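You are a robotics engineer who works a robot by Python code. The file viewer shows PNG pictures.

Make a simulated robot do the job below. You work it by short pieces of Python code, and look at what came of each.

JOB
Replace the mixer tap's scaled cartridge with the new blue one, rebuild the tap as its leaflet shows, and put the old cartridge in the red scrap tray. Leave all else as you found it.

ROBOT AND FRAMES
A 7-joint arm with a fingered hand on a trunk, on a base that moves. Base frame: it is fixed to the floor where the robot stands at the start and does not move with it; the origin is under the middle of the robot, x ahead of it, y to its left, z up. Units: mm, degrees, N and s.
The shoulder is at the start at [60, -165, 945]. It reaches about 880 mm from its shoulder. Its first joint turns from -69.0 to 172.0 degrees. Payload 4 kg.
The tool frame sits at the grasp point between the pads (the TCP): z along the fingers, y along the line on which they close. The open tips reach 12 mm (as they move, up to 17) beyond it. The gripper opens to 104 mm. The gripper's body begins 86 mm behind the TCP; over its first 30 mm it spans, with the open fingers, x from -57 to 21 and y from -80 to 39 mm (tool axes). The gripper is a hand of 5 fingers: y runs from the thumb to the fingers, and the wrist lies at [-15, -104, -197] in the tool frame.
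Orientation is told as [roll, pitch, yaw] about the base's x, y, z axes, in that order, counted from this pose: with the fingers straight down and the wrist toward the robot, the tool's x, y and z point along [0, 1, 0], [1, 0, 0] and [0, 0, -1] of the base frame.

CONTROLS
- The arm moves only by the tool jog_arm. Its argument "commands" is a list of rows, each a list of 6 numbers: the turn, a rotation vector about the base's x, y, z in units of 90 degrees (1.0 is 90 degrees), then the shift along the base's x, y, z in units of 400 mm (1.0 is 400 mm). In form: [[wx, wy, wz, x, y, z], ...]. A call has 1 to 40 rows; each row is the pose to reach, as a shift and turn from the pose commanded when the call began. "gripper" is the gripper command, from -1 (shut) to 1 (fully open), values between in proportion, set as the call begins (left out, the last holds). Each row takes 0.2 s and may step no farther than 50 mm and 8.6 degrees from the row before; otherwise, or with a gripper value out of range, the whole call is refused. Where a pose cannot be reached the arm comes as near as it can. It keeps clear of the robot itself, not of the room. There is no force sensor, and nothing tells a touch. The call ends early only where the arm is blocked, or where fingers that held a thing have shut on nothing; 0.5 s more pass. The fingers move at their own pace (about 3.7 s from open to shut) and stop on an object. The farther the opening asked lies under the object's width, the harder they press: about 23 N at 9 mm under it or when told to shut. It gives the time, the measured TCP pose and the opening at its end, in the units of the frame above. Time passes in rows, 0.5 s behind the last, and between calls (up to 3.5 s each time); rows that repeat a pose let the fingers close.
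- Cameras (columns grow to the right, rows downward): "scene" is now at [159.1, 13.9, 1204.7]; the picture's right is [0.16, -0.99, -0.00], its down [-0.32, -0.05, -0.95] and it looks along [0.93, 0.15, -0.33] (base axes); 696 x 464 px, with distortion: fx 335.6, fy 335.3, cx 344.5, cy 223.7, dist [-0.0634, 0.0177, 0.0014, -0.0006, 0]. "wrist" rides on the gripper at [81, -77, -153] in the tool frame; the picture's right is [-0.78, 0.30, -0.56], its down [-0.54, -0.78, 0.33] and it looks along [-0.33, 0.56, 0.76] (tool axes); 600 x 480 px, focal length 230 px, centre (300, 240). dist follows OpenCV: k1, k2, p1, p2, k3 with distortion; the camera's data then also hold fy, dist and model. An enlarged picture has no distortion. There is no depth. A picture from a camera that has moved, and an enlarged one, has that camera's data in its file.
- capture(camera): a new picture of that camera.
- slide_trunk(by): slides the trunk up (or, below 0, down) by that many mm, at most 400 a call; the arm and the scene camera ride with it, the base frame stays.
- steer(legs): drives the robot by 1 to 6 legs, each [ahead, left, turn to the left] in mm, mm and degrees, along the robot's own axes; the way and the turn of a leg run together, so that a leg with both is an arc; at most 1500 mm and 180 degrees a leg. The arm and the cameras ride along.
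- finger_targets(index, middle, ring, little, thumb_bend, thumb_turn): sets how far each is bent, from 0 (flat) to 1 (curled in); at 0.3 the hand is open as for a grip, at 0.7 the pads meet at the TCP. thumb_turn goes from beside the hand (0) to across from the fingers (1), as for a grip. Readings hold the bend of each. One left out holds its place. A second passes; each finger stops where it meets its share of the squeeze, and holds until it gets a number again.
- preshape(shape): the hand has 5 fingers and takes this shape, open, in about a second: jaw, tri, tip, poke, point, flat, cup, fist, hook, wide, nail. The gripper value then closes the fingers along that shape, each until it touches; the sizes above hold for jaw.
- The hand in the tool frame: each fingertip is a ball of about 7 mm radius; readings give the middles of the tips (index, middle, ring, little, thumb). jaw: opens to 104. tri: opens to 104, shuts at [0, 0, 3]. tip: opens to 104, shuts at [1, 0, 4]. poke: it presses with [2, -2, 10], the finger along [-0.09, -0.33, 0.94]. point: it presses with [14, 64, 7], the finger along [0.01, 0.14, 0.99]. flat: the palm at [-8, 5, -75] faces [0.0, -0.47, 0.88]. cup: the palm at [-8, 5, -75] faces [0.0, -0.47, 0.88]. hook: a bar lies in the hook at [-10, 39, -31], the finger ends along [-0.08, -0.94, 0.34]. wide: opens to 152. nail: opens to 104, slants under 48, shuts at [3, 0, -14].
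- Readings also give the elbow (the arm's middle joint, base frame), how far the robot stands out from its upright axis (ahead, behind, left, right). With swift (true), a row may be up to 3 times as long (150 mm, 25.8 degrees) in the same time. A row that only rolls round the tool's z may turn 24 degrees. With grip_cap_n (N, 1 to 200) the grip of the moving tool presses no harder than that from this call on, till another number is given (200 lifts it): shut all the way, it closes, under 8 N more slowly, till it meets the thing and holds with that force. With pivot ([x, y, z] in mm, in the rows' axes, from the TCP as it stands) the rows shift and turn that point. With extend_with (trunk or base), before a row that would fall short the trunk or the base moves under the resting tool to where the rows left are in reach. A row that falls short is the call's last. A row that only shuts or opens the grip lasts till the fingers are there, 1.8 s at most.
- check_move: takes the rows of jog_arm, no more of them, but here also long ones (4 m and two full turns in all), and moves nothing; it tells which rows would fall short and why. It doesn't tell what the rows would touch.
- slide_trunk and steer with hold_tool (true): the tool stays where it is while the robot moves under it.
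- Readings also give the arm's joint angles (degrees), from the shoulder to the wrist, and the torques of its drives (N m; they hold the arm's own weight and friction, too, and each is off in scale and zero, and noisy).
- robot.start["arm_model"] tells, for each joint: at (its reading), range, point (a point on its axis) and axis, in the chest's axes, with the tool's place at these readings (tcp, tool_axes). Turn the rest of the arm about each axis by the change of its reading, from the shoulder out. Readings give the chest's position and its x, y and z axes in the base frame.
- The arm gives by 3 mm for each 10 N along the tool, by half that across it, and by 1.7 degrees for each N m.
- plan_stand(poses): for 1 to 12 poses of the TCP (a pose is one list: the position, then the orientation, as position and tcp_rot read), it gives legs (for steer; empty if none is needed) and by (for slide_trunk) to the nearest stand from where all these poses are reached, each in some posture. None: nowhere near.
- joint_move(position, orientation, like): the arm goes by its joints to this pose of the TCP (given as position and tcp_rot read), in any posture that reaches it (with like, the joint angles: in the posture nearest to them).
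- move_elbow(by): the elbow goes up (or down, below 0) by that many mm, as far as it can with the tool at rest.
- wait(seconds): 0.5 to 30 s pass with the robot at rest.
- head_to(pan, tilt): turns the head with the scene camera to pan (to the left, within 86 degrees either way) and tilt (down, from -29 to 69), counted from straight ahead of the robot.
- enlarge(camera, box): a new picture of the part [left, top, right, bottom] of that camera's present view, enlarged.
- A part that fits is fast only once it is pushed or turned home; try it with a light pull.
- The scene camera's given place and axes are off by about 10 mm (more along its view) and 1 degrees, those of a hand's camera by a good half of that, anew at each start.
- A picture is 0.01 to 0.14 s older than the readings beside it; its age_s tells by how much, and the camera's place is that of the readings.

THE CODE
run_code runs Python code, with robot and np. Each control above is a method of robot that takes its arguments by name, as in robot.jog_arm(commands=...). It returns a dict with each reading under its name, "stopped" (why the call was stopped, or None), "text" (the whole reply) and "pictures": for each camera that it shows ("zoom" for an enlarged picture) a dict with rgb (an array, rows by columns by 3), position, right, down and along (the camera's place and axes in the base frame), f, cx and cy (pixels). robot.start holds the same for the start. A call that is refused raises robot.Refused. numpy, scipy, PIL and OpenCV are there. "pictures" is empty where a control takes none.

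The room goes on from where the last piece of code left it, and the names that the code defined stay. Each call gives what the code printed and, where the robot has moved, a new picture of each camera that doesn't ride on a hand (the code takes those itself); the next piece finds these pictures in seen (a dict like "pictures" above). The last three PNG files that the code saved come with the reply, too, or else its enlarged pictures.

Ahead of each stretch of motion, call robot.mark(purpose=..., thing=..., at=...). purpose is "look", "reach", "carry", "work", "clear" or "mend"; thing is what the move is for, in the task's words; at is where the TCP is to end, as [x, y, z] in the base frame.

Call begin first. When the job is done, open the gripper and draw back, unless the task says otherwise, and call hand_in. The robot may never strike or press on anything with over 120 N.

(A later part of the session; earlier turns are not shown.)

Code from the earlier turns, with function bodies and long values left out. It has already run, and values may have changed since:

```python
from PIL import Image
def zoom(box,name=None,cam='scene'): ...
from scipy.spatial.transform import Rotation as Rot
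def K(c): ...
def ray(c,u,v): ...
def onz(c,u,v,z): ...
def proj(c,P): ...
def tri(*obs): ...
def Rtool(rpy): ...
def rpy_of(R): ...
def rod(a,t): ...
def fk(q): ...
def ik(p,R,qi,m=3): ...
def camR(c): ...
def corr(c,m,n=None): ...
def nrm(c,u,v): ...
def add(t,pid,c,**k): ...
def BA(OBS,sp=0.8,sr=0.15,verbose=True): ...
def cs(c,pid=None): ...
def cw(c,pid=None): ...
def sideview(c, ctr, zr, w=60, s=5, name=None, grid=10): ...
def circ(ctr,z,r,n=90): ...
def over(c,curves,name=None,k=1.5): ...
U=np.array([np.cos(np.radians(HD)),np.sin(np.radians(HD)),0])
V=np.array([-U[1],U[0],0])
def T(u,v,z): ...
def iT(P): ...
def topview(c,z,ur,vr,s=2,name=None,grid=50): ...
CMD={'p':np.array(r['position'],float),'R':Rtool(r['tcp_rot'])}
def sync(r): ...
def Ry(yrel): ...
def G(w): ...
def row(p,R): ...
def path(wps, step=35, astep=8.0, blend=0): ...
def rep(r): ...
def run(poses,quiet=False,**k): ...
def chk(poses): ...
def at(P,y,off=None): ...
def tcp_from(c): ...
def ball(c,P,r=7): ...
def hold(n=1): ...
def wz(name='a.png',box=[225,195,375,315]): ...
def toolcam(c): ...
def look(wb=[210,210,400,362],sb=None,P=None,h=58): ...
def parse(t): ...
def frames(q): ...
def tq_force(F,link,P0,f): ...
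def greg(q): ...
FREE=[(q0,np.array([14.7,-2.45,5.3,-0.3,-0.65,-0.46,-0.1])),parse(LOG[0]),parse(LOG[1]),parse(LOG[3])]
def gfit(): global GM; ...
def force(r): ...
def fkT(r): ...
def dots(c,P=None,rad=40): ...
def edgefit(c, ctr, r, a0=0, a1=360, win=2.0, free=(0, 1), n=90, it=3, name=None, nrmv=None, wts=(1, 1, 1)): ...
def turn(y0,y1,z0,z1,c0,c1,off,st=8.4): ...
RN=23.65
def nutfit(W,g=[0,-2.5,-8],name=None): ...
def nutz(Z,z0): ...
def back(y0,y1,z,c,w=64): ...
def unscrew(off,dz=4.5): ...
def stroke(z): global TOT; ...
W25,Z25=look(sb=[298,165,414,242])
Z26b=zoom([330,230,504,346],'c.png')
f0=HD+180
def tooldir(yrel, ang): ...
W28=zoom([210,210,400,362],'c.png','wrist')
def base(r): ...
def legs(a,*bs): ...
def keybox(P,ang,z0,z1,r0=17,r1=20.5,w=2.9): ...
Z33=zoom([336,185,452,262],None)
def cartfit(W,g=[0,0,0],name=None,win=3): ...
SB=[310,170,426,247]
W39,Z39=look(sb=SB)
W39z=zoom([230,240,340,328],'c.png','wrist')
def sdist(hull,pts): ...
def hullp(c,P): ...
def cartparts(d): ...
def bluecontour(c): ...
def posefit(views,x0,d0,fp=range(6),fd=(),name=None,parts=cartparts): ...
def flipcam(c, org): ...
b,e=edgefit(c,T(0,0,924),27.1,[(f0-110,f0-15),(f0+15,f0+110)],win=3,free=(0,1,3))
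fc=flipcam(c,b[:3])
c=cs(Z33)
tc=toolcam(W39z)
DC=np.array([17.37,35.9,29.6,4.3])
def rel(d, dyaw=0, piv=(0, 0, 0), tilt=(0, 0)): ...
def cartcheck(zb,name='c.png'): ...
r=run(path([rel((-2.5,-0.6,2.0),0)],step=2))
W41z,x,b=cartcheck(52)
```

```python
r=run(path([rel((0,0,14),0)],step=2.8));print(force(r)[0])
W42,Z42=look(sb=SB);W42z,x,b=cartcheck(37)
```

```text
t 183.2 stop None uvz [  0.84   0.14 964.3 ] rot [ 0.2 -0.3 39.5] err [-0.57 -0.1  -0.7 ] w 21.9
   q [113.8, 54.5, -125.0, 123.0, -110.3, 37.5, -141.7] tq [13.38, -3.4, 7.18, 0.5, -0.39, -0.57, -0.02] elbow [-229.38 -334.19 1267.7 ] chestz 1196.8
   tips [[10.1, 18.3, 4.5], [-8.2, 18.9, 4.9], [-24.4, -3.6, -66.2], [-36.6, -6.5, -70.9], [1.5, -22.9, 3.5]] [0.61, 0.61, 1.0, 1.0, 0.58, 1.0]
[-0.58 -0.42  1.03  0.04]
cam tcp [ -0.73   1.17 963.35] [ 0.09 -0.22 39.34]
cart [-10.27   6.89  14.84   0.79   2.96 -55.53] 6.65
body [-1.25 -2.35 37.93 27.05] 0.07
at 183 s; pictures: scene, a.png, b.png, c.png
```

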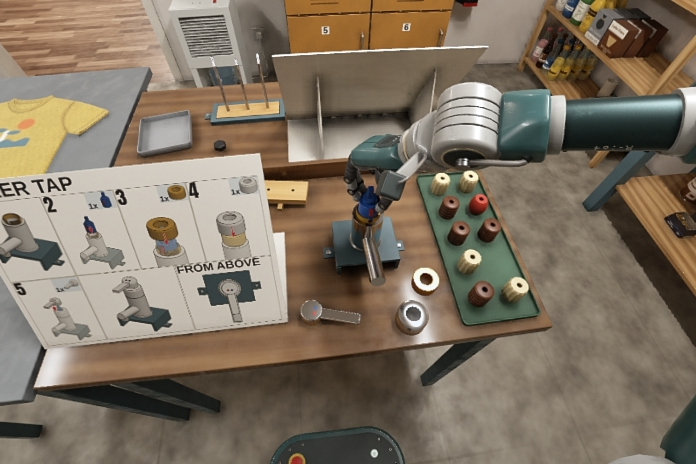

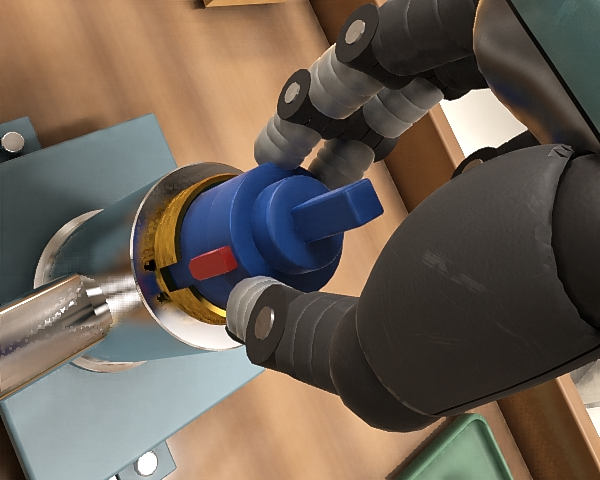

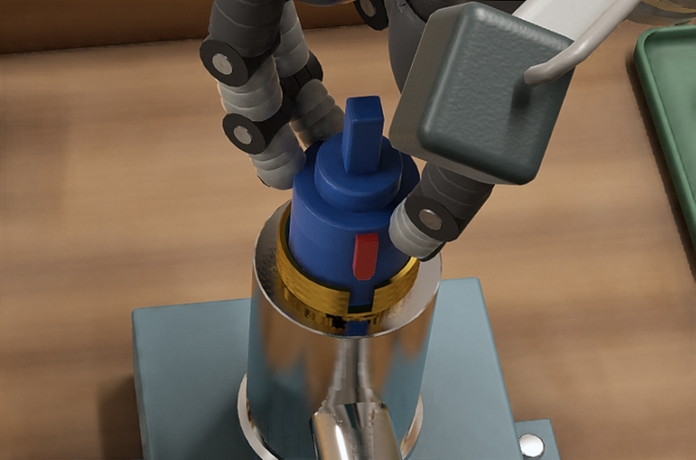

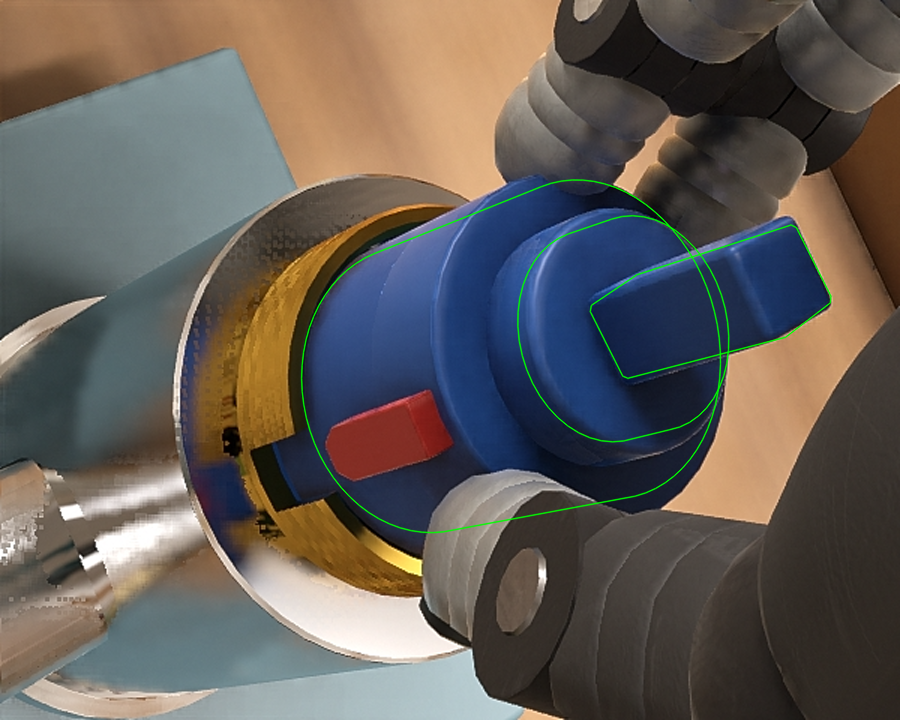

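```python
robot.mark(purpose='work',thing='new blue cartridge',at=list(T(0,0,948)))
r=run(path([rel((0,0,18),0)],step=2.6));print(force(r)[0])
W43,Z43=look(sb=SB)
def bodyfit(W,zb,g=(-1.5,-2),name=None): return edgefit(toolcam(W),[g[0],g[1],zb],27.05,[(-85,-60),(-35,60)],win=3,free=(0,1,2),name=name)
print(bodyfit(W43,24),bodyfit(W28,24,(0,-2)))
Image.fromarray(np.vstack([W28['rgb'][130:360,130:410],W43['rgb'][130:360,130:410]])).resize((560,920),Image.BICUBIC).save('c.png')
```

```text
t 184.8 stop None uvz [  0.8   -0.08 949.7 ] rot [ 0.  -0.6 39.3] err [-0.47 -0.3   2.7 ] w 22.0
   q [112.7, 53.9, -126.6, 122.7, -113.7, 35.7, -139.4] tq [9.62, -4.16, 3.9, 1.8, 0.14, -0.06, -0.07] elbow [-225.13 -331.8  1265.4 ] chestz 1195.7
   tips [[10.1, 18.3, 4.5], [-8.2, 18.9, 4.9], [-24.4, -3.6, -66.2], [-36.6, -6.5, -70.9], [1.5, -22.9, 3.5]] [0.61, 0.61, 1.0, 1.0, 0.58, 1.0]
[-0.18 -2.35  9.64  0.  ]
cam tcp [  0.74   2.1  948.74] [ 0.01 -0.49 39.39]
(array([-1.04, -1.97, 23.98, 27.05]), 0.06) (array([ 0.67, -2.35, 22.43, 27.05]), 0.07)
at 185 s; pictures: scene, a.png, b.png, c.png
```

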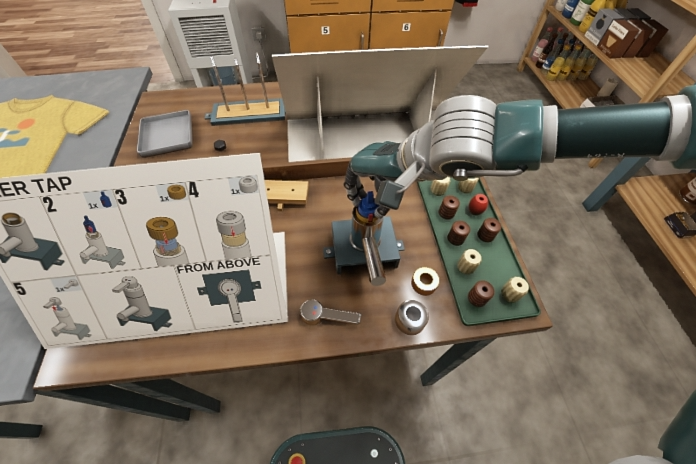

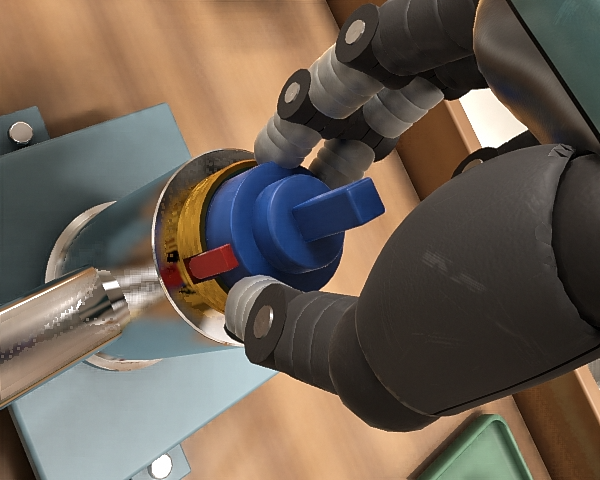

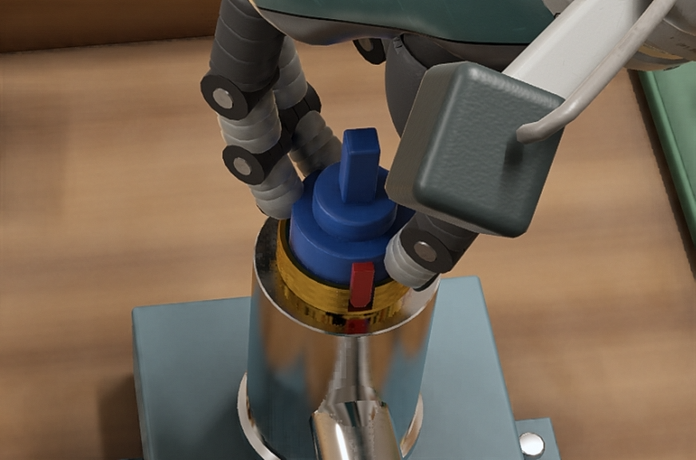

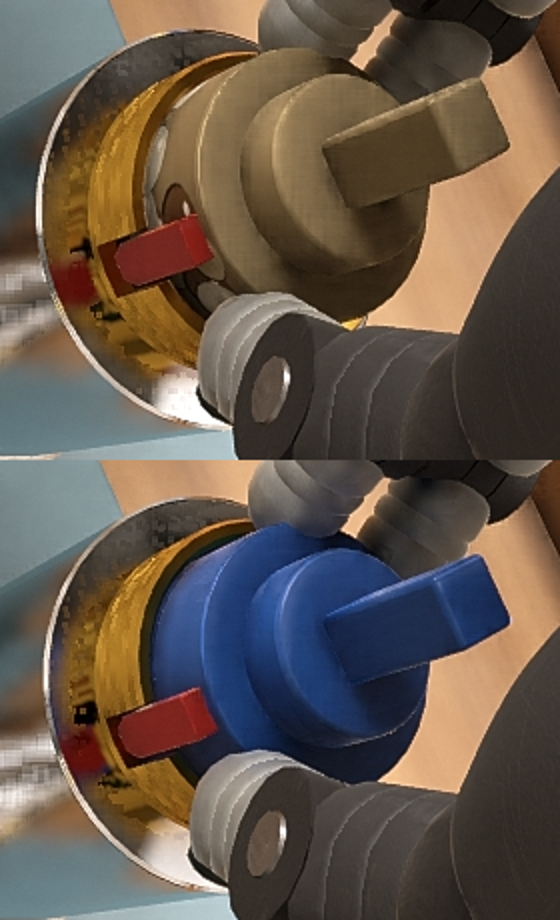

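```python
r=run(path([rel((0,0,-5.5),0)],step=2.8));print(force(r)[0])
W44,Z44=look(sb=SB);print(bodyfit(W44,25))
Image.fromarray(np.vstack([W43['rgb'][130:360,130:410],W44['rgb'][130:360,130:410]])).resize((560,920),Image.BICUBIC).save('c.png')
```

```text
t 185.4 stop None uvz [  0.82  -0.58 950.2 ] rot [ 0.1 -0.3 39.2] err [-0.17 -0.7  -2.3 ] w 21.9
   q [112.9, 54.1, -126.6, 122.7, -112.9, 35.9, -139.9] tq [13.81, -2.44, 6.11, 1.54, -0.05, -0.06, -0.11] elbow [-224.7  -331.37 1265.3 ] chestz 1193.8
   tips [[10.1, 18.3, 4.5], [-8.2, 18.9, 4.9], [-24.4, -3.6, -66.2], [-36.6, -6.5, -70.9], [1.5, -22.9, 3.5]] [0.61, 0.61, 1.0, 1.0, 0.58, 1.0]
[ 4.89 -0.15 -1.36 -0.02]
cam tcp [  0.16   1.5  949.65] [ 0.21 -0.27 39.32]
(array([-0.73, -1.99, 23.81, 27.05]), 0.05)
at 185 s; pictures: scene, a.png, b.png, c.png
```

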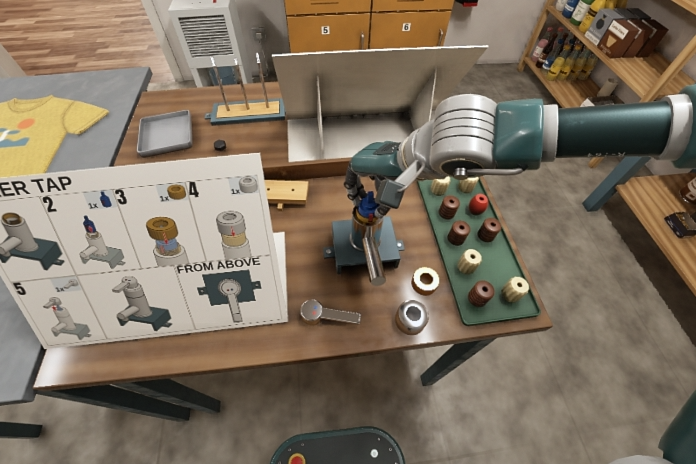

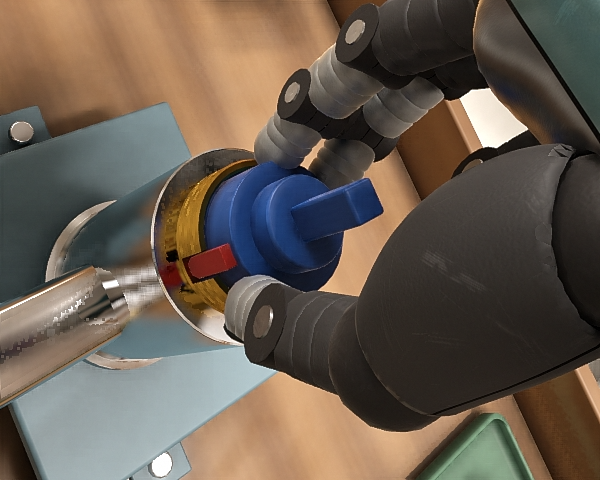

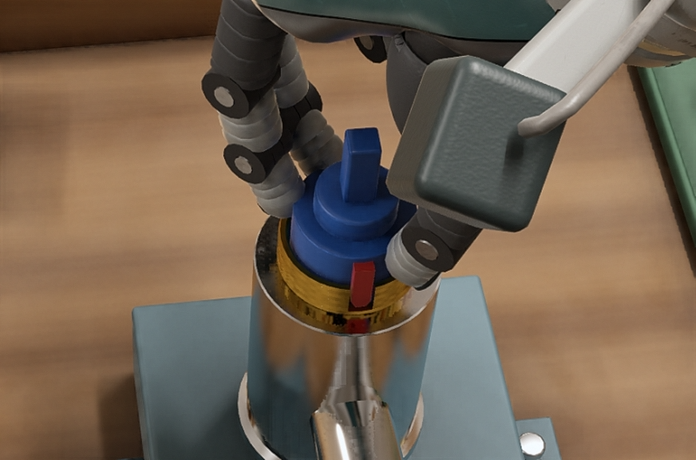

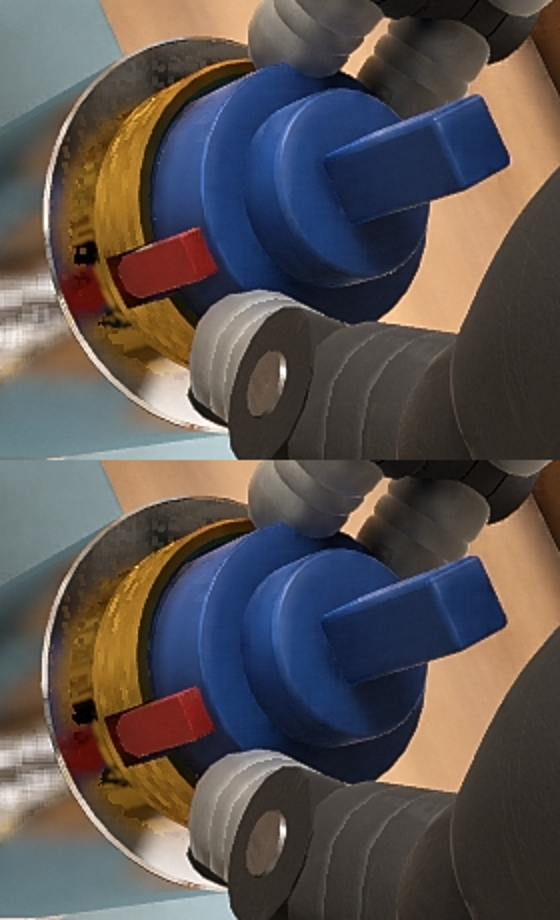

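```python
r=run(path([rel((0,0,-1.3),0)],step=2.8));print(force(r)[0])
W45,Z45=look(sb=SB);print(bodyfit(W45,25))
Image.fromarray(np.vstack([W44['rgb'][130:360,130:410],W45['rgb'][130:360,130:410]])).resize((560,920),Image.BICUBIC).save('c.png')
```

```text
t 185.9 stop None uvz [  1.4   -0.62 951.1 ] rot [ 0.1 -0.3 39.2] err [ 0.33 -0.4  -2.7 ] w 21.9
   q [113.1, 54.1, -126.5, 122.9, -112.9, 36.0, -139.9] tq [14.12, -2.46, 6.72, 1.66, -0.13, -0.24, -0.05] elbow [-224.7  -331.37 1265.3 ] chestz 1193.9
   tips [[10.1, 18.3, 4.5], [-8.2, 18.9, 4.9], [-24.4, -3.6, -66.2], [-36.6, -6.5, -70.9], [1.5, -22.9, 3.5]] [0.61, 0.61, 1.0, 1.0, 0.58, 1.0]
[ 4.37 -0.42 -2.31  0.  ]
cam tcp [  1.28   1.49 950.4 ] [ 0.07 -0.31 39.41]
(array([-0.93, -1.85, 24.69, 27.05]), 0.06)
at 186 s; pictures: scene, a.png, b.png, c.png
```

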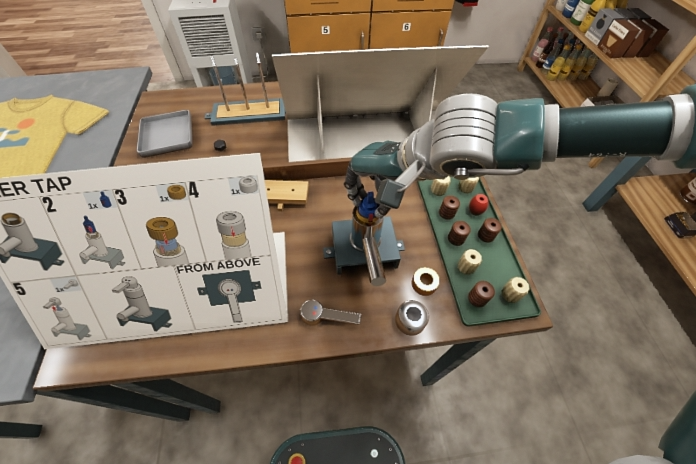

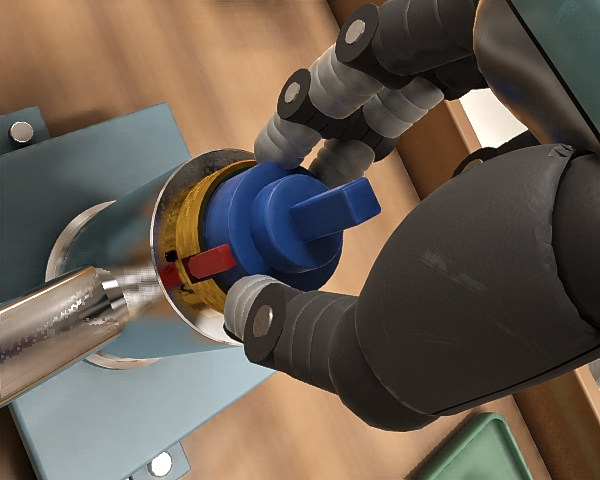

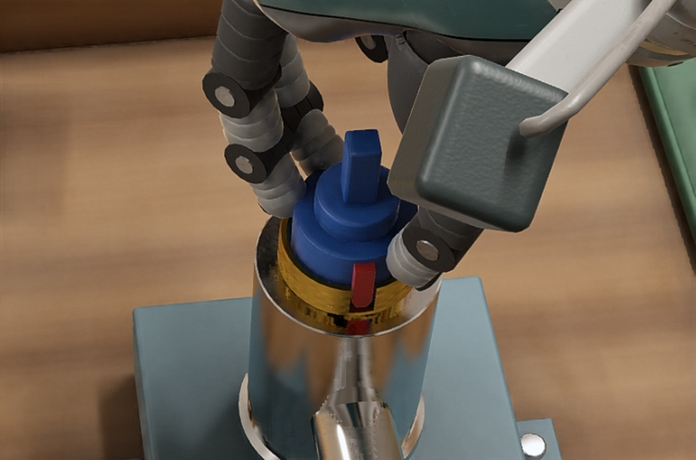

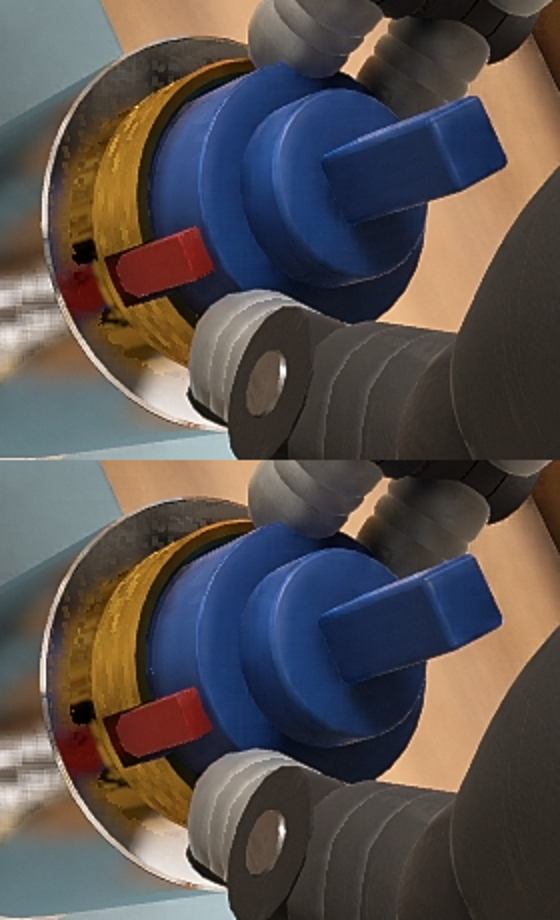

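```python
c=cs(Z26b);n_,e=edgefit(c,T(-86,-105,824),RN,win=3,free=(0,1));print(iT(n_[:3]),e)
NUT=(*iT(n_[:3])[:2],12)
p=CMD['p'].copy()
ps=path([(p+[0,0,55],Ry(36),20),at(T(-55,-75,1000),24),at(T(*NUT[:2],910),NUT[2]),at(T(*NUT[:2],855),NUT[2])+(20,)],blend=1)
chk(ps+[at(T(*NUT[:2],814),NUT[2])])
robot.mark(purpose='clear',thing='new blue cartridge',at=list(p+[0,0,55]))
r=run(hold(1),gripper=G(62),quiet=True)
W46=zoom([210,210,400,362],'c.png','wrist')
robot.mark(purpose='reach',thing='brass nut',at=list(T(*NUT[:2],816)))
r=run(ps,gripper=G(66));FREE.append(parse(r['text']));gfit()
W47,Z47=look(sb=SB);print(nutfit(W47,[0,0,30]))
```

```text
[ -88.64 -103.34  824.  ] 0.08
every row is in reach
fingertips at the last pose, as now bent (base frame): [[807.0, 133.0, 808.0], [821.0, 122.0, 808.0], [817.0, 93.0, 878.0], [825.0, 83.0, 883.0], [785.0, 97.0, 809.0]]
t 190.5 stop None uvz [ -89.5  -102.93  853.7 ] rot [ 0.2  0.1 12. ] err [-0.57 -0.5  -1.3 ] w 64.9
   q [87.1, 77.0, -121.1, 136.6, -154.8, 50.2, -107.3] tq [8.66, 0.54, 5.56, 3.38, -0.49, -0.2, -0.12] elbow [-333.68 -392.53 1182.3 ] chestz 1196.5
   tips [[9.3, 40.5, 3.1], [-7.5, 40.1, 3.9], [-24.7, -6.7, -55.9], [-37.4, -7.9, -62.2], [-0.1, -40.7, 2.9]] [0.45, 0.45, 0.95, 0.97, 0.46, 1.0]
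cam tcp [ -90.78 -101.63  852.84] [ 0.24  0.16 12.25]
(array([ 1.19, -1.78, 27.12, 23.65]), 0.46)
at 190 s; pictures: scene, c.png, a.png, b.png
```

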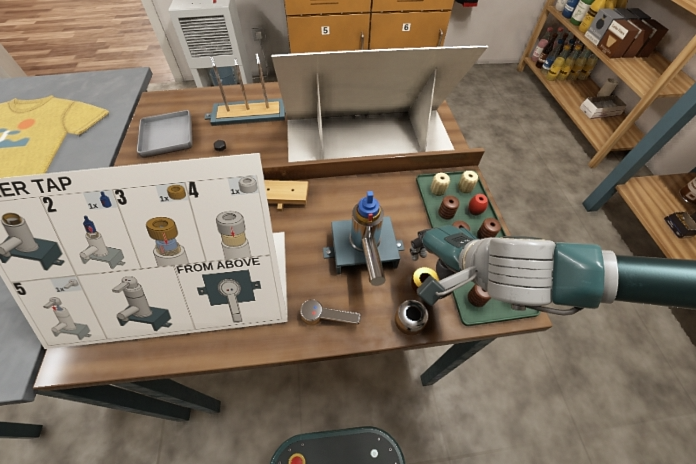

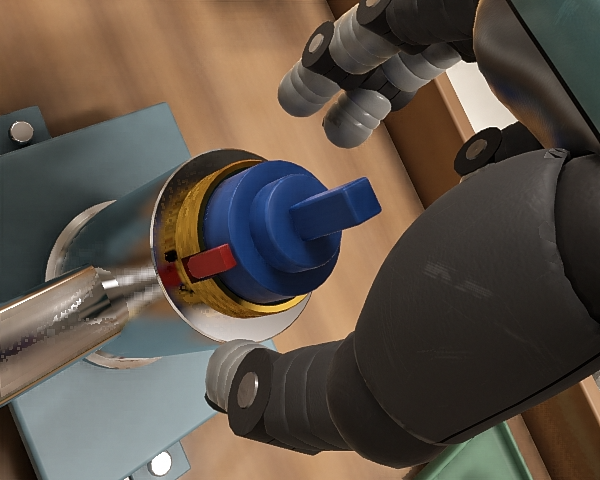

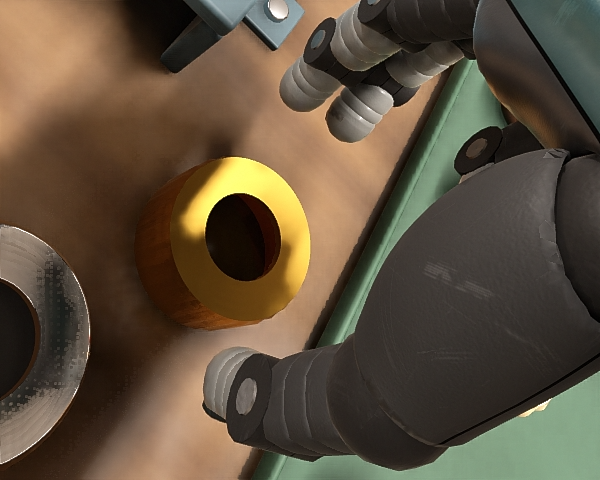

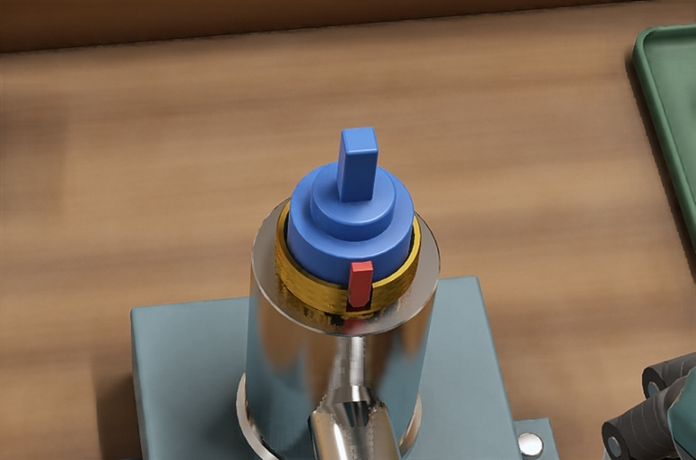

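```python
def stemz(Z,u,v):
    c=cs(Z);b,e=edgefit(c,T(0,0,924),27.15,[(f0-110,f0-15),(f0+15,f0+110)],win=3,free=(0,1))
    o,d=ray(c,u,v);s=(b[:2]-o[:2])@d[:2]/(d[:2]@d[:2]);P=o+s*d;return P[2],iT(P)[:2]-iT(b[:3])[:2]
print('old',stemz(Z25,349.5,146),'new',stemz(Z47,359,140))
x,e=edgefit(toolcam(W47),[0,0,29],RN,win=2.5,free=(0,1,2));print(x,e)
r=run(path([rel((x[0]+0.5,x[1]+0.5,x[2]+8))],step=13));print(force(r)[0])
W48=zoom([210,210,400,362],'c.png','wrist');x,e=edgefit(toolcam(W48),[0,0,-8],RN,[(-120,170)],win=3,free=(0,1,2));print(x,e)
if np.hypot(x[0]+.5,x[1])<2.5:
    r=run(hold(1),gripper=-1);print(force(r)[0])
W49,Z49=look();print(nutfit(W49,[0,0,-8]))
```

```text
old (np.float64(977.7233930238101), array([0.11, 0.73])) new (np.float64(977.1618141968393), array([0.11, 0.44]))
[-3.02  2.01 28.96 23.65] 0.07
t 191.6 stop None uvz [ -87.37 -104.43  815.7 ] rot [ 0.2  0.1 12.1] err [-1.52 -0.63 -2.34] w 64.9
   q [77.8, 74.4, -118.1, 132.1, -162.2, 47.8, -103.2] tq [9.55, 2.4, 5.65, 4.32, -0.65, -0.11, -0.06] elbow [-324.07 -388.79 1163.9 ] chestz 1196.8
   tips [[9.3, 40.5, 3.1], [-7.5, 40.1, 3.9], [-24.7, -6.7, -55.9], [-37.4, -7.9, -62.2], [-0.1, -40.7, 2.9]] [0.45, 0.45, 0.95, 0.97, 0.46, 1.0]
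[ 1.05 -0.33 -2.06  0.01]
[ 0.1   0.11 -7.83 23.65] 0.08
t 193.3 stop None uvz [ -87.37 -104.43  815.7 ] rot [ 0.2  0.1 12. ] err [-1.52 -0.63 -2.34] w 38.3
   q [77.8, 74.4, -118.1, 132.1, -162.2, 47.8, -103.1] tq [9.05, 1.78, 5.67, 3.71, -0.65, -0.16, -0.07] elbow [-320.96 -389.76 1163.5 ] chestz 1196.8
   tips [[8.5, 28.5, 3.6], [-10.1, 27.7, 4.2], [-25.0, -6.4, -60.5], [-35.7, -7.7, -66.0], [0.1, -28.2, 2.8]] [0.54, 0.55, 0.99, 0.99, 0.55, 1.0]
[-0.9  -0.02  1.   -0.  ]
cam tcp [ -87.27 -104.33  814.58] [ 0.15  0.14 12.07]
(array([-0.38, -0.57, -7.76, 23.65]), 0.06)
at 193 s; pictures: scene, c.png, a.png, b.png
```

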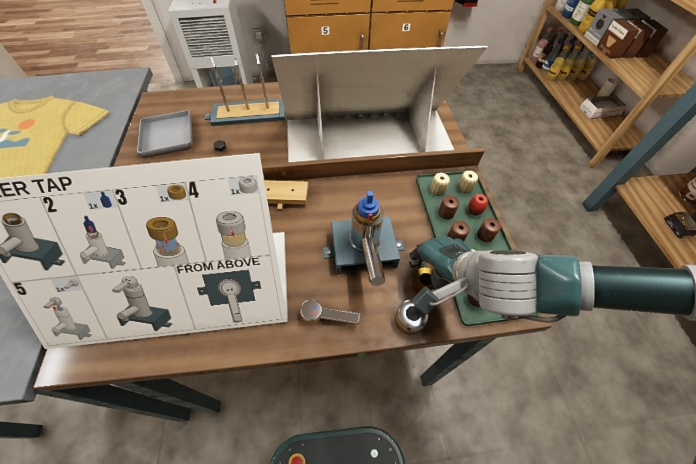

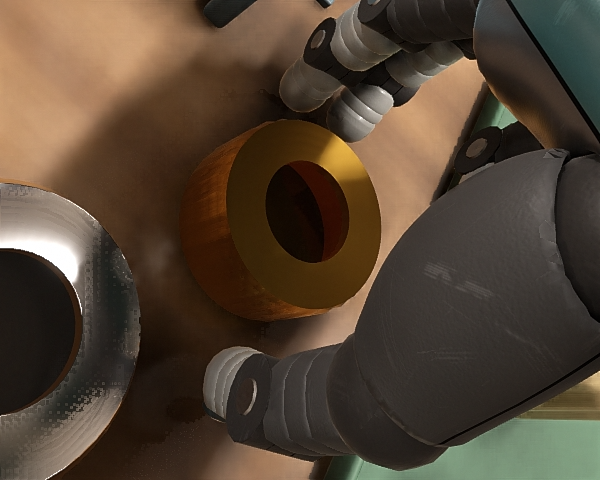

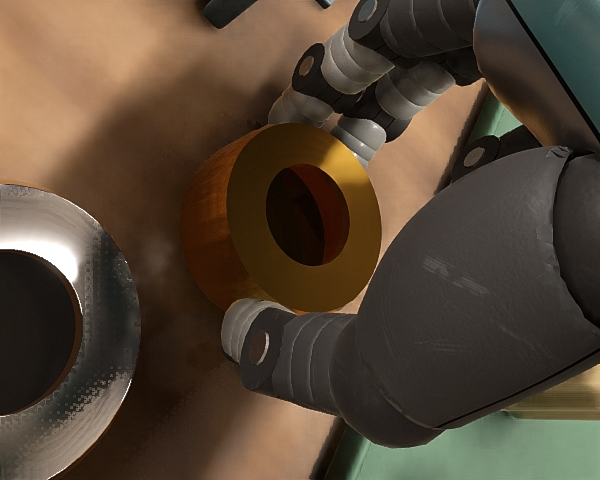

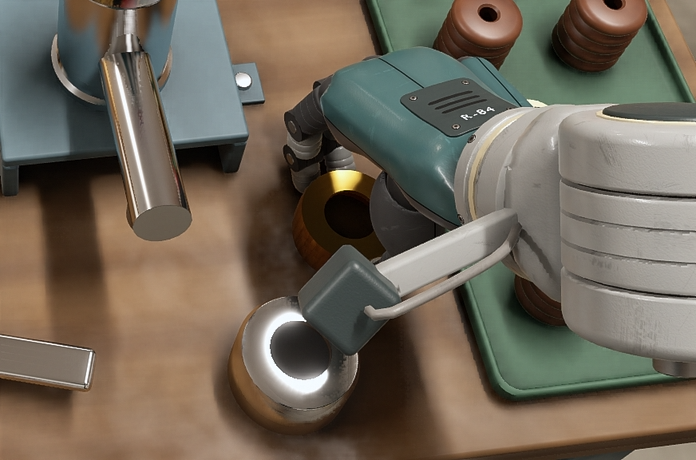

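```python
p=CMD['p'].copy();NO=[-0.4,-0.6,0]
ps=path([(p+[0,0,20],Ry(12),10),(p+[0,0,100],Ry(14)),at(T(-55,-72,1008),28,NO),at(T(0,0,1014),45,NO)+(28,),at(T(0,0,1000),45,NO)+(7,),at(T(0,0,973),45,NO)+(9,)],blend=1)
robot.mark(purpose='carry',thing='brass nut',at=list(T(0,0,948)))
r=run(ps);print(force(r)[0])
W50,Z50=look(sb=SB);x,e=nutfit(W50,[0,0,-8]);print(x,e);print(bodyfit(W50,47,(0,0),'c.png'))
```

```text
t 197.2 stop None uvz [ -0.11   1.06 970.7 ] rot [ 0.3 -0.2 45.1] err [-0.41  0.14 -2.3 ] w 38.0
   q [98.4, 59.2, -104.9, 121.5, -103.6, 45.9, -157.8] tq [13.78, -1.46, 7.75, 1.5, -0.38, -0.84, -0.01] elbow [-236.34 -347.88 1219.6 ] chestz 1194.6
   tips [[8.5, 28.5, 3.6], [-10.1, 27.7, 4.2], [-24.3, -5.1, -66.6], [-37.4, -5.2, -70.5], [0.1, -28.2, 2.8]] [0.54, 0.55, 1.0, 1.0, 0.55, 1.0]
[-0.73 -0.56  0.05  0.  ]
cam tcp [ -1.24   1.28 968.38] [ 0.34 -0.13 45.13]
[-0.6  -0.52 -7.56 23.65] 0.05
(array([-1.5 , -3.07, 39.78, 27.05]), 0.05)
at 197 s; pictures: scene, a.png, b.png, c.png
```

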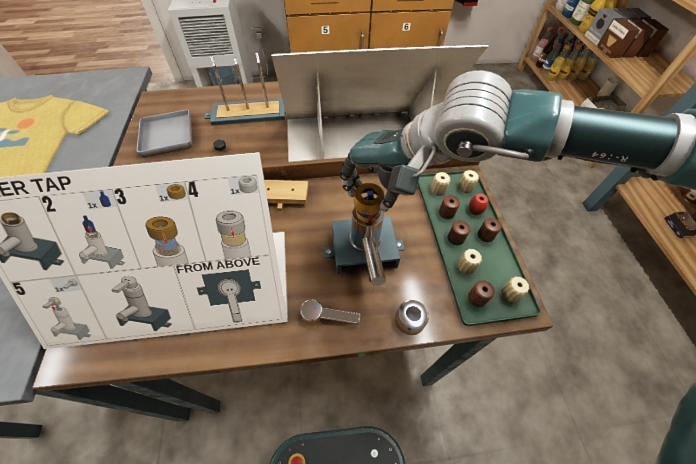

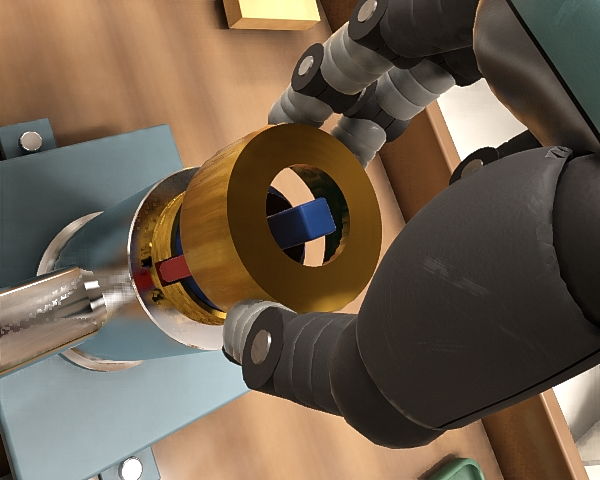

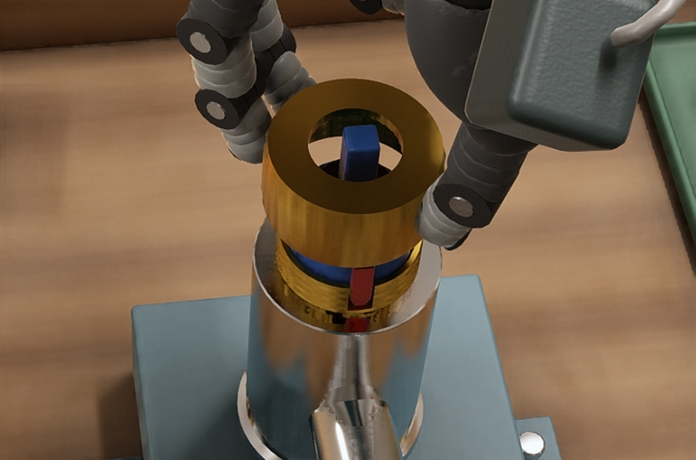

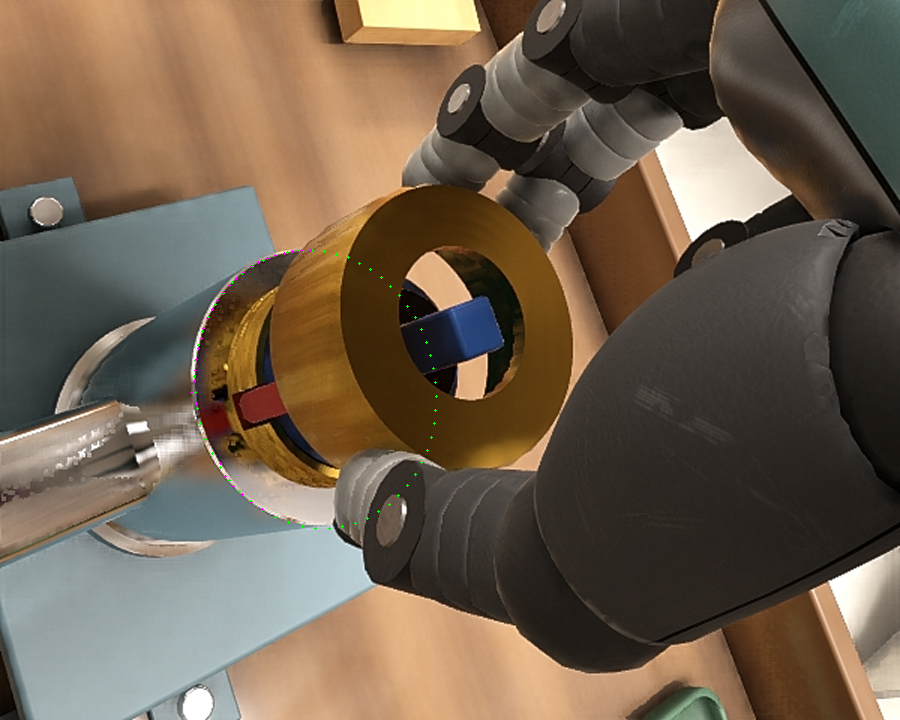

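```python
tc=toolcam(W50)
b,e=edgefit(tc,[-3,-0.5,45],27.05,[(-135,-60),(-35,40)],win=2,free=(0,1,2),name='c.png');print(b,e)
for zb in (43,44,45,46): print(zb,onz(tc,319,217,zb-53.5),edgefit(tc,[-3,-0.5,zb],27.05,[(-135,-60),(-35,40)],win=2,free=(0,1)))
c=cs(Z50);b2,e=edgefit(c,T(0,0,924),27.15,[(f0-100,f0-15),(f0+15,f0+90)],win=3,free=(0,1));a2,e2=edgefit(c,T(0,0,977),23.6,[(f0-170,f0+60),(f0+120,f0+180)],win=2,free=(0,1,2));print(iT(b2[:3]),iT(a2[:3]),e,e2)
```

```text
[-1.94 -2.41 41.45 27.05] 0.1
43 [ -1.84  -1.46 -10.5 ] (array([-2.35, -1.96, 43.  , 27.05]), 0.13)
44 [-2.43 -0.91 -9.5 ] (array([-2.64, -1.76, 44.  , 27.05]), 0.15)
45 [-3.02 -0.35 -8.5 ] (array([-2.88, -1.53, 45.  , 27.05]), 0.14)
46 [-3.62  0.2  -7.5 ] (array([-3.13, -1.25, 46.  , 27.05]), 0.22)
[  0.32  -0.85 924.  ] [ -0.04   1.09 975.31] 0.14 0.05
at 197 s; pictures: c.png
```

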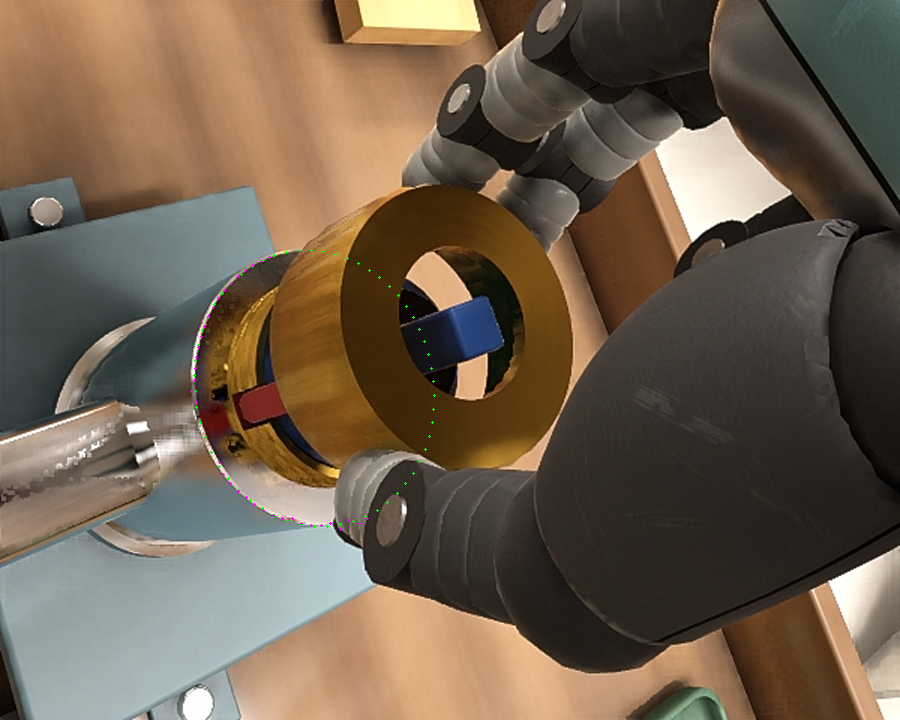

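```python
def nutscene(Z,z0):
    c=cs(Z);b2,e=edgefit(c,T(0,0,924),27.15,[(f0-90,f0-15),(f0+15,f0+35)],win=2.5,free=(0,1))
    a2,e2=edgefit(c,np.r_[b2[:2],z0],23.6,[(f0-160,f0+40)],win=2.5,free=(0,1,2));return iT(a2[:3])-np.r_[iT(b2[:3])[:2],0],e,e2
r=run(path([rel((-1.7,-1.1,3))],step=2));print(force(r)[0])
W51,Z51=look(sb=SB);s=nutscene(Z51,972.3);print(s)
b,e=edgefit(toolcam(W51),[-.6,-0.5,40.5],27.05,[(-135,-60),(-35,40)],win=2,free=(0,1));print(b,e)
if abs(s[0][1])<1.0:
    r=run(path([rel((0,0,19))],step=3));print(force(r)[0])
    W52,Z52=look(sb=SB);print(nutscene(Z52,956.5),nutz(Z52,957),nutfit(W52,[0,0,-8]))
```

```text
t 198.0 stop None uvz [ -0.16  -0.74 968.  ] rot [ 0.3 -0.2 45.1] err [-0.9   0.01 -2.  ] w 38.0
   q [98.2, 59.3, -105.0, 121.3, -103.5, 45.6, -158.3] tq [13.82, -1.21, 7.82, 0.71, -0.33, -0.78, -0.1] elbow [-238.   -346.58 1215.1 ] chestz 1194.6
   tips [[8.5, 28.5, 3.6], [-10.1, 27.7, 4.2], [-24.3, -5.1, -66.6], [-37.4, -5.2, -70.5], [0.1, -28.2, 2.8]] [0.54, 0.55, 1.0, 1.0, 0.55, 1.0]
[-0.6   0.06 -0.02 -0.02]
cam tcp [  0.88   0.08 967.54] [ 0.3  -0.13 45.3 ]
(array([ -0.95,   0.57, 974.83]), 0.06, 0.06)
[-0.53 -1.71 40.5  27.05] 0.07
t 199.7 stop None uvz [  0.41  -2.37 949.3 ] rot [ 0.3 -0.2 45.1] err [ 0.5  -0.99 -1.7 ] w 37.2
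   q [96.9, 58.9, -107.3, 120.9, -106.6, 43.1, -157.0] tq [13.71, -1.34, 7.06, 2.57, 0.1, -0.5, -0.02] elbow [-232.32 -349.98 1211.9 ] chestz 1195.6
   tips [[8.5, 28.5, 3.6], [-7.9, 27.1, 4.0], [-24.3, -5.1, -66.6], [-37.4, -5.2, -70.5], [-1.6, -28.3, 2.5]] [0.54, 0.54, 1.0, 1.0, 0.57, 1.0]
[ 2.76 -1.62 -0.87 -0.03]
cam tcp [  0.64  -0.46 949.22] [ 0.24 -0.27 45.22]
(array([  0.64,  -0.11, 954.45]), 0.06, 0.06) (np.float64(956.51), array([  0.05,  -0.48, 925.3 ]), 0.09, 0.04) (array([-0.5 , -0.47, -7.45, 23.65]), 0.05)
at 200 s; pictures: scene, a.png, b.png
```

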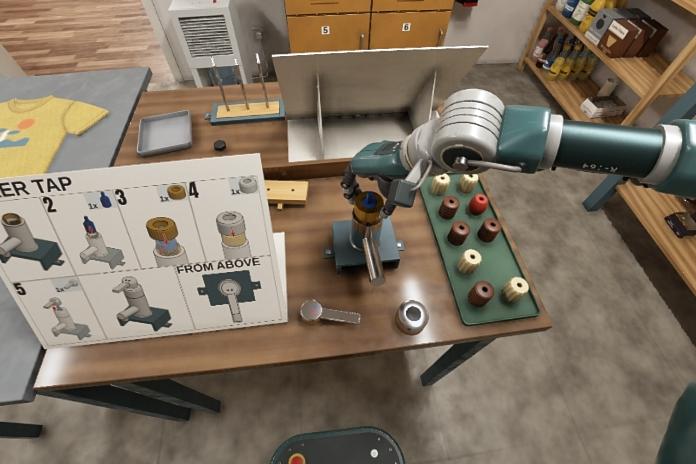

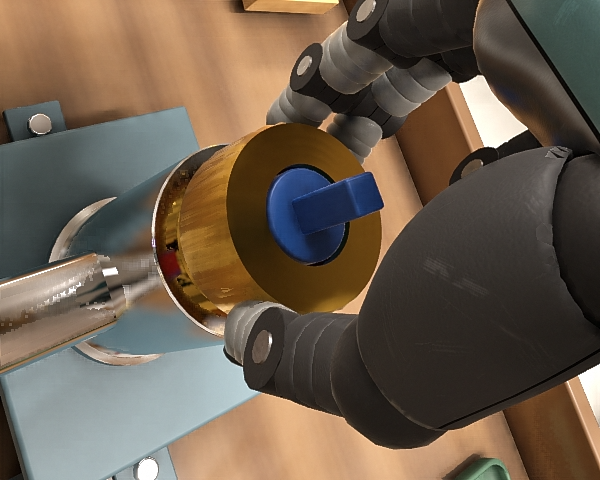

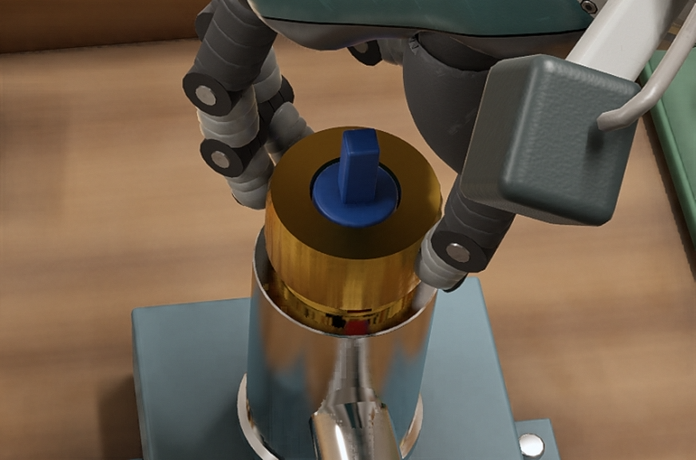

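```python
NO=[-0.5,-0.5,0];c0=iT(CMD['p']+CMD['R']@np.array(NO));print(c0)
CB=c0[:2]+[0.3,-0.3];CM=CB+[0.6,1.2];CA=CB+[1.5,-0.6]
def screw(off,y0=45,y1=-250,push=1.5):
    c0=iT(CMD['p']+CMD['R']@np.array(off));z=c0[2];n=int(np.ceil((y0-y1)/8.4));ps=[]
    def ctr(y): return np.array([np.interp(y,[-250,-150,45],[CA[k],CM[k],CB[k]]) for k in (0,1)])
    def zo(y): return np.interp(y,[-250,-150,45],[-.7,-1.2,0])
    for i in range(1,n+1):
        y=y0+(y1-y0)*i/n;w=min(1,i/3)
        ps.append(at(T(*(ctr(y)+(c0[:2]-ctr(y0))*(1-w)),z-push*w-(y0-y)/360*1.5+zo(y)-zo(y0)),y,off))
    return ps
ps=screw(NO);chk(ps)
robot.mark(purpose='work',thing='brass nut',at=list(T(0,0,945)))
r=run(ps);print(force(r)[0]);TOT=295
W53,Z53=look(sb=SB);print(nutz(Z53,955.3),nutfit(W53,[0,0,-8]))
```

```text
[  0.57  -1.98 951.  ]
would fall short: row 22, 23, 24, 25, 26, 27, 28, 29, 30, 31, 32, 33, 34, 35, 36 (row 22: joint 7 at its end (1 is at the shoulder); short by 0.0 mm and 171.0 degrees; another posture of the arm reaches the last pose; with extend_with the robot looks for a place from which the rows are in reach)
fingertips at the last pose, as now bent (base frame): [[790.0, 256.0, 942.0], [800.0, 269.0, 942.0], [836.0, 265.0, 1012.0], [843.0, 275.0, 1017.0], [842.0, 232.0, 943.0]]
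t 207.3 stop None uvz [  0.86   0.01 948.3 ] rot [  0.2  -0.2 110.3] err [-2.2   1.61  0.73] w 37.2
   q [103.8, 45.1, -118.1, 95.2, -42.4, 60.0, 98.6] tq [15.46, 0.44, 4.19, 0.47, -0.43, 1.18, 0.05] elbow [-177.42 -295.58 1249.2 ] chestz 1196.3
   tips [[8.5, 28.5, 3.6], [-9.3, 27.3, 4.2], [-24.3, -5.1, -66.6], [-37.4, -5.2, -70.5], [-1.6, -28.3, 2.5]] [0.54, 0.54, 1.0, 1.0, 0.58, 1.0]
[6.12 3.64 3.31 0.01]
cam tcp [  0.24  -0.22 946.39] [  0.24  -0.18 110.36]
(np.float64(955.32), array([ -0.05,  -0.3 , 925.3 ]), 0.09, 0.08) (array([-0.88, -0.86, -8.27, 23.65]), 0.05)
at 207 s; pictures: scene, a.png, b.png
```

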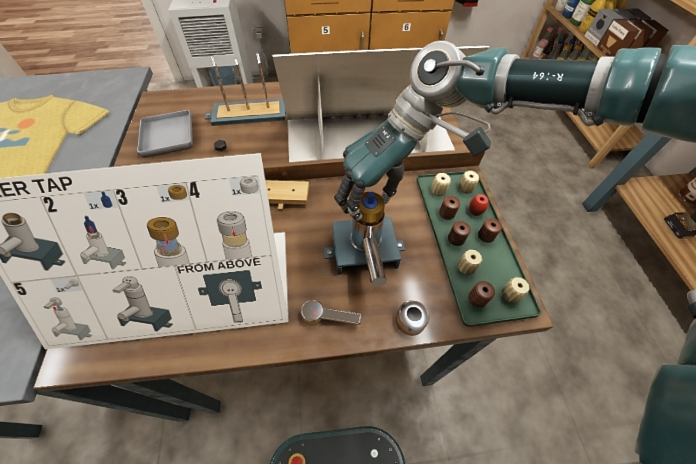

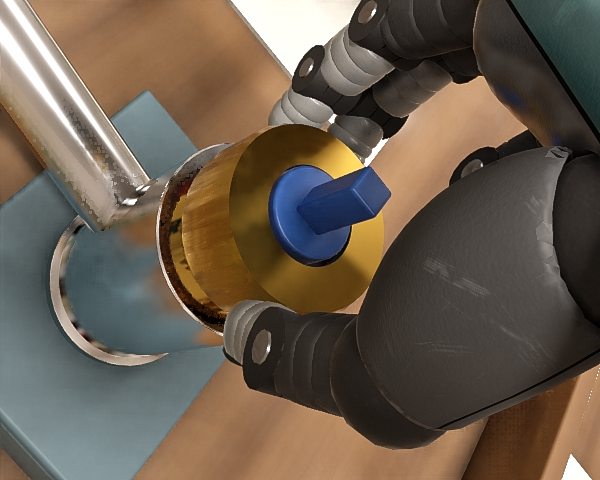

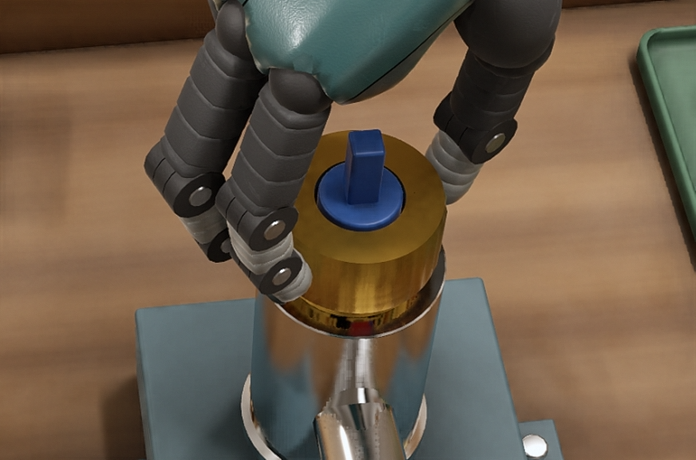

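```python
CA=CA+[0.9,0.5];CM=CM+[0.4,0.2]
def back(y0,y1,z,c,w=64):
    r=run(hold(1),gripper=G(w),quiet=True)
    n=int(np.ceil((abs(y1-y0)-16)/21));sg=np.sign(y1-y0);mid=T(*CM,z)
    ps=[(mid,Ry(y0+8*sg))]+[(mid,Ry(y)) for y in np.linspace(y0+8*sg,y1-8*sg,n+1)[1:]]+[at(T(*c,z),y1)]
    return run(ps,quiet=True)
def regrip(z,y1=45,y0=-250):
    r=back(y0,y1,z,CB)
    if r['stopped']: return r,None
    r=run(hold(1),gripper=-1,quiet=True)
    W=zoom([210,210,400,362],None,'wrist');x,e=nutfit(W,[-1,0,-7.5]);print('in hand',x,e,r['width'],force(r)[0])
    if not(33<r['width']<43 and np.hypot(x[0]+.5,x[1])<4): print('check grip');return r,None
    return r,[x[0]+0.3,x[1],0]
zn=955.3
for k in range(2):
    r,off=regrip(zn-5.7)
    if off is None: break
    r=run(screw(off,push=0.7));TOT+=295;print(force(r)[0])
    W54,Z54=look(sb=SB);z2=nutz(Z54,zn-1.2);print(TOT,z2,nutfit(W54,[0,0,-8]))
    if r['stopped'] or abs(z2[0]-(zn-1.23))>0.4: break
    zn=z2[0]
```

```text
in hand [-1.69 -0.3  -8.64 23.65] 0.05 39.2 [ 2.04  0.21 -1.36 -0.02]
t 222.0 stop None uvz [ -0.72  -0.84 945.2 ] rot [  0.6   0.1 110.3] err [-3.1  -0.07 -1.77] w 38.5
   q [103.3, 45.0, -117.5, 95.2, -43.2, 60.3, 99.4] tq [16.63, -0.47, 6.35, 0.63, 0.29, 0.49, 0.05] elbow [-177.79 -292.63 1246.4 ] chestz 1196.0
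   tips [[7.4, 26.4, 4.1], [-9.3, 26.8, 3.8], [-25.2, -3.3, -64.7], [-36.6, -6.3, -70.3], [0.7, -27.4, 2.8]] [0.55, 0.54, 1.0, 1.0, 0.55, 1.0]
[2.95 1.18 0.66 0.06]
cam tcp [ -1.75   0.24 946.11] [  0.52   0.04 110.38]
590 (np.float64(953.98), array([  0.08,  -0.18, 925.3 ]), 0.07, 0.11) (array([-1.57, -1.23, -9.5 , 23.65]), 0.07)
in hand [ 0.16  0.93 -9.62 23.65] 0.05 39.7 [ 2.56  0.13 -1.04  0.01]
t 236.9 stop None uvz [  1.78  -1.99 945.2 ] rot [  0.4  -0.3 110. ] err [-2.47 -0.39 -0.45] w 37.1
   q [101.8, 45.3, -116.0, 94.5, -44.0, 60.6, 99.4] tq [17.67, 0.24, 6.29, -0.84, -0.25, 0.3, -0.1] elbow [-174.18 -294.8  1238.1 ] chestz 1196.8
   tips [[7.9, 29.5, 4.3], [-8.4, 28.1, 4.1], [-24.9, -5.4, -65.8], [-37.3, -5.2, -70.9], [0.7, -27.8, 3.6]] [0.53, 0.54, 1.0, 1.0, 0.55, 1.0]
[ 2.09  4.41  0.18 -0.02]
cam tcp [  0.83  -0.44 943.29] [  0.41  -0.2  110.04]
885 (np.float64(952.75), array([  0.01,  -0.32, 925.3 ]), 0.1, 0.04) (array([  0.41,   0.26, -10.11,  23.65]), 0.05)
at 237 s; pictures: scene, a.png, b.png
```

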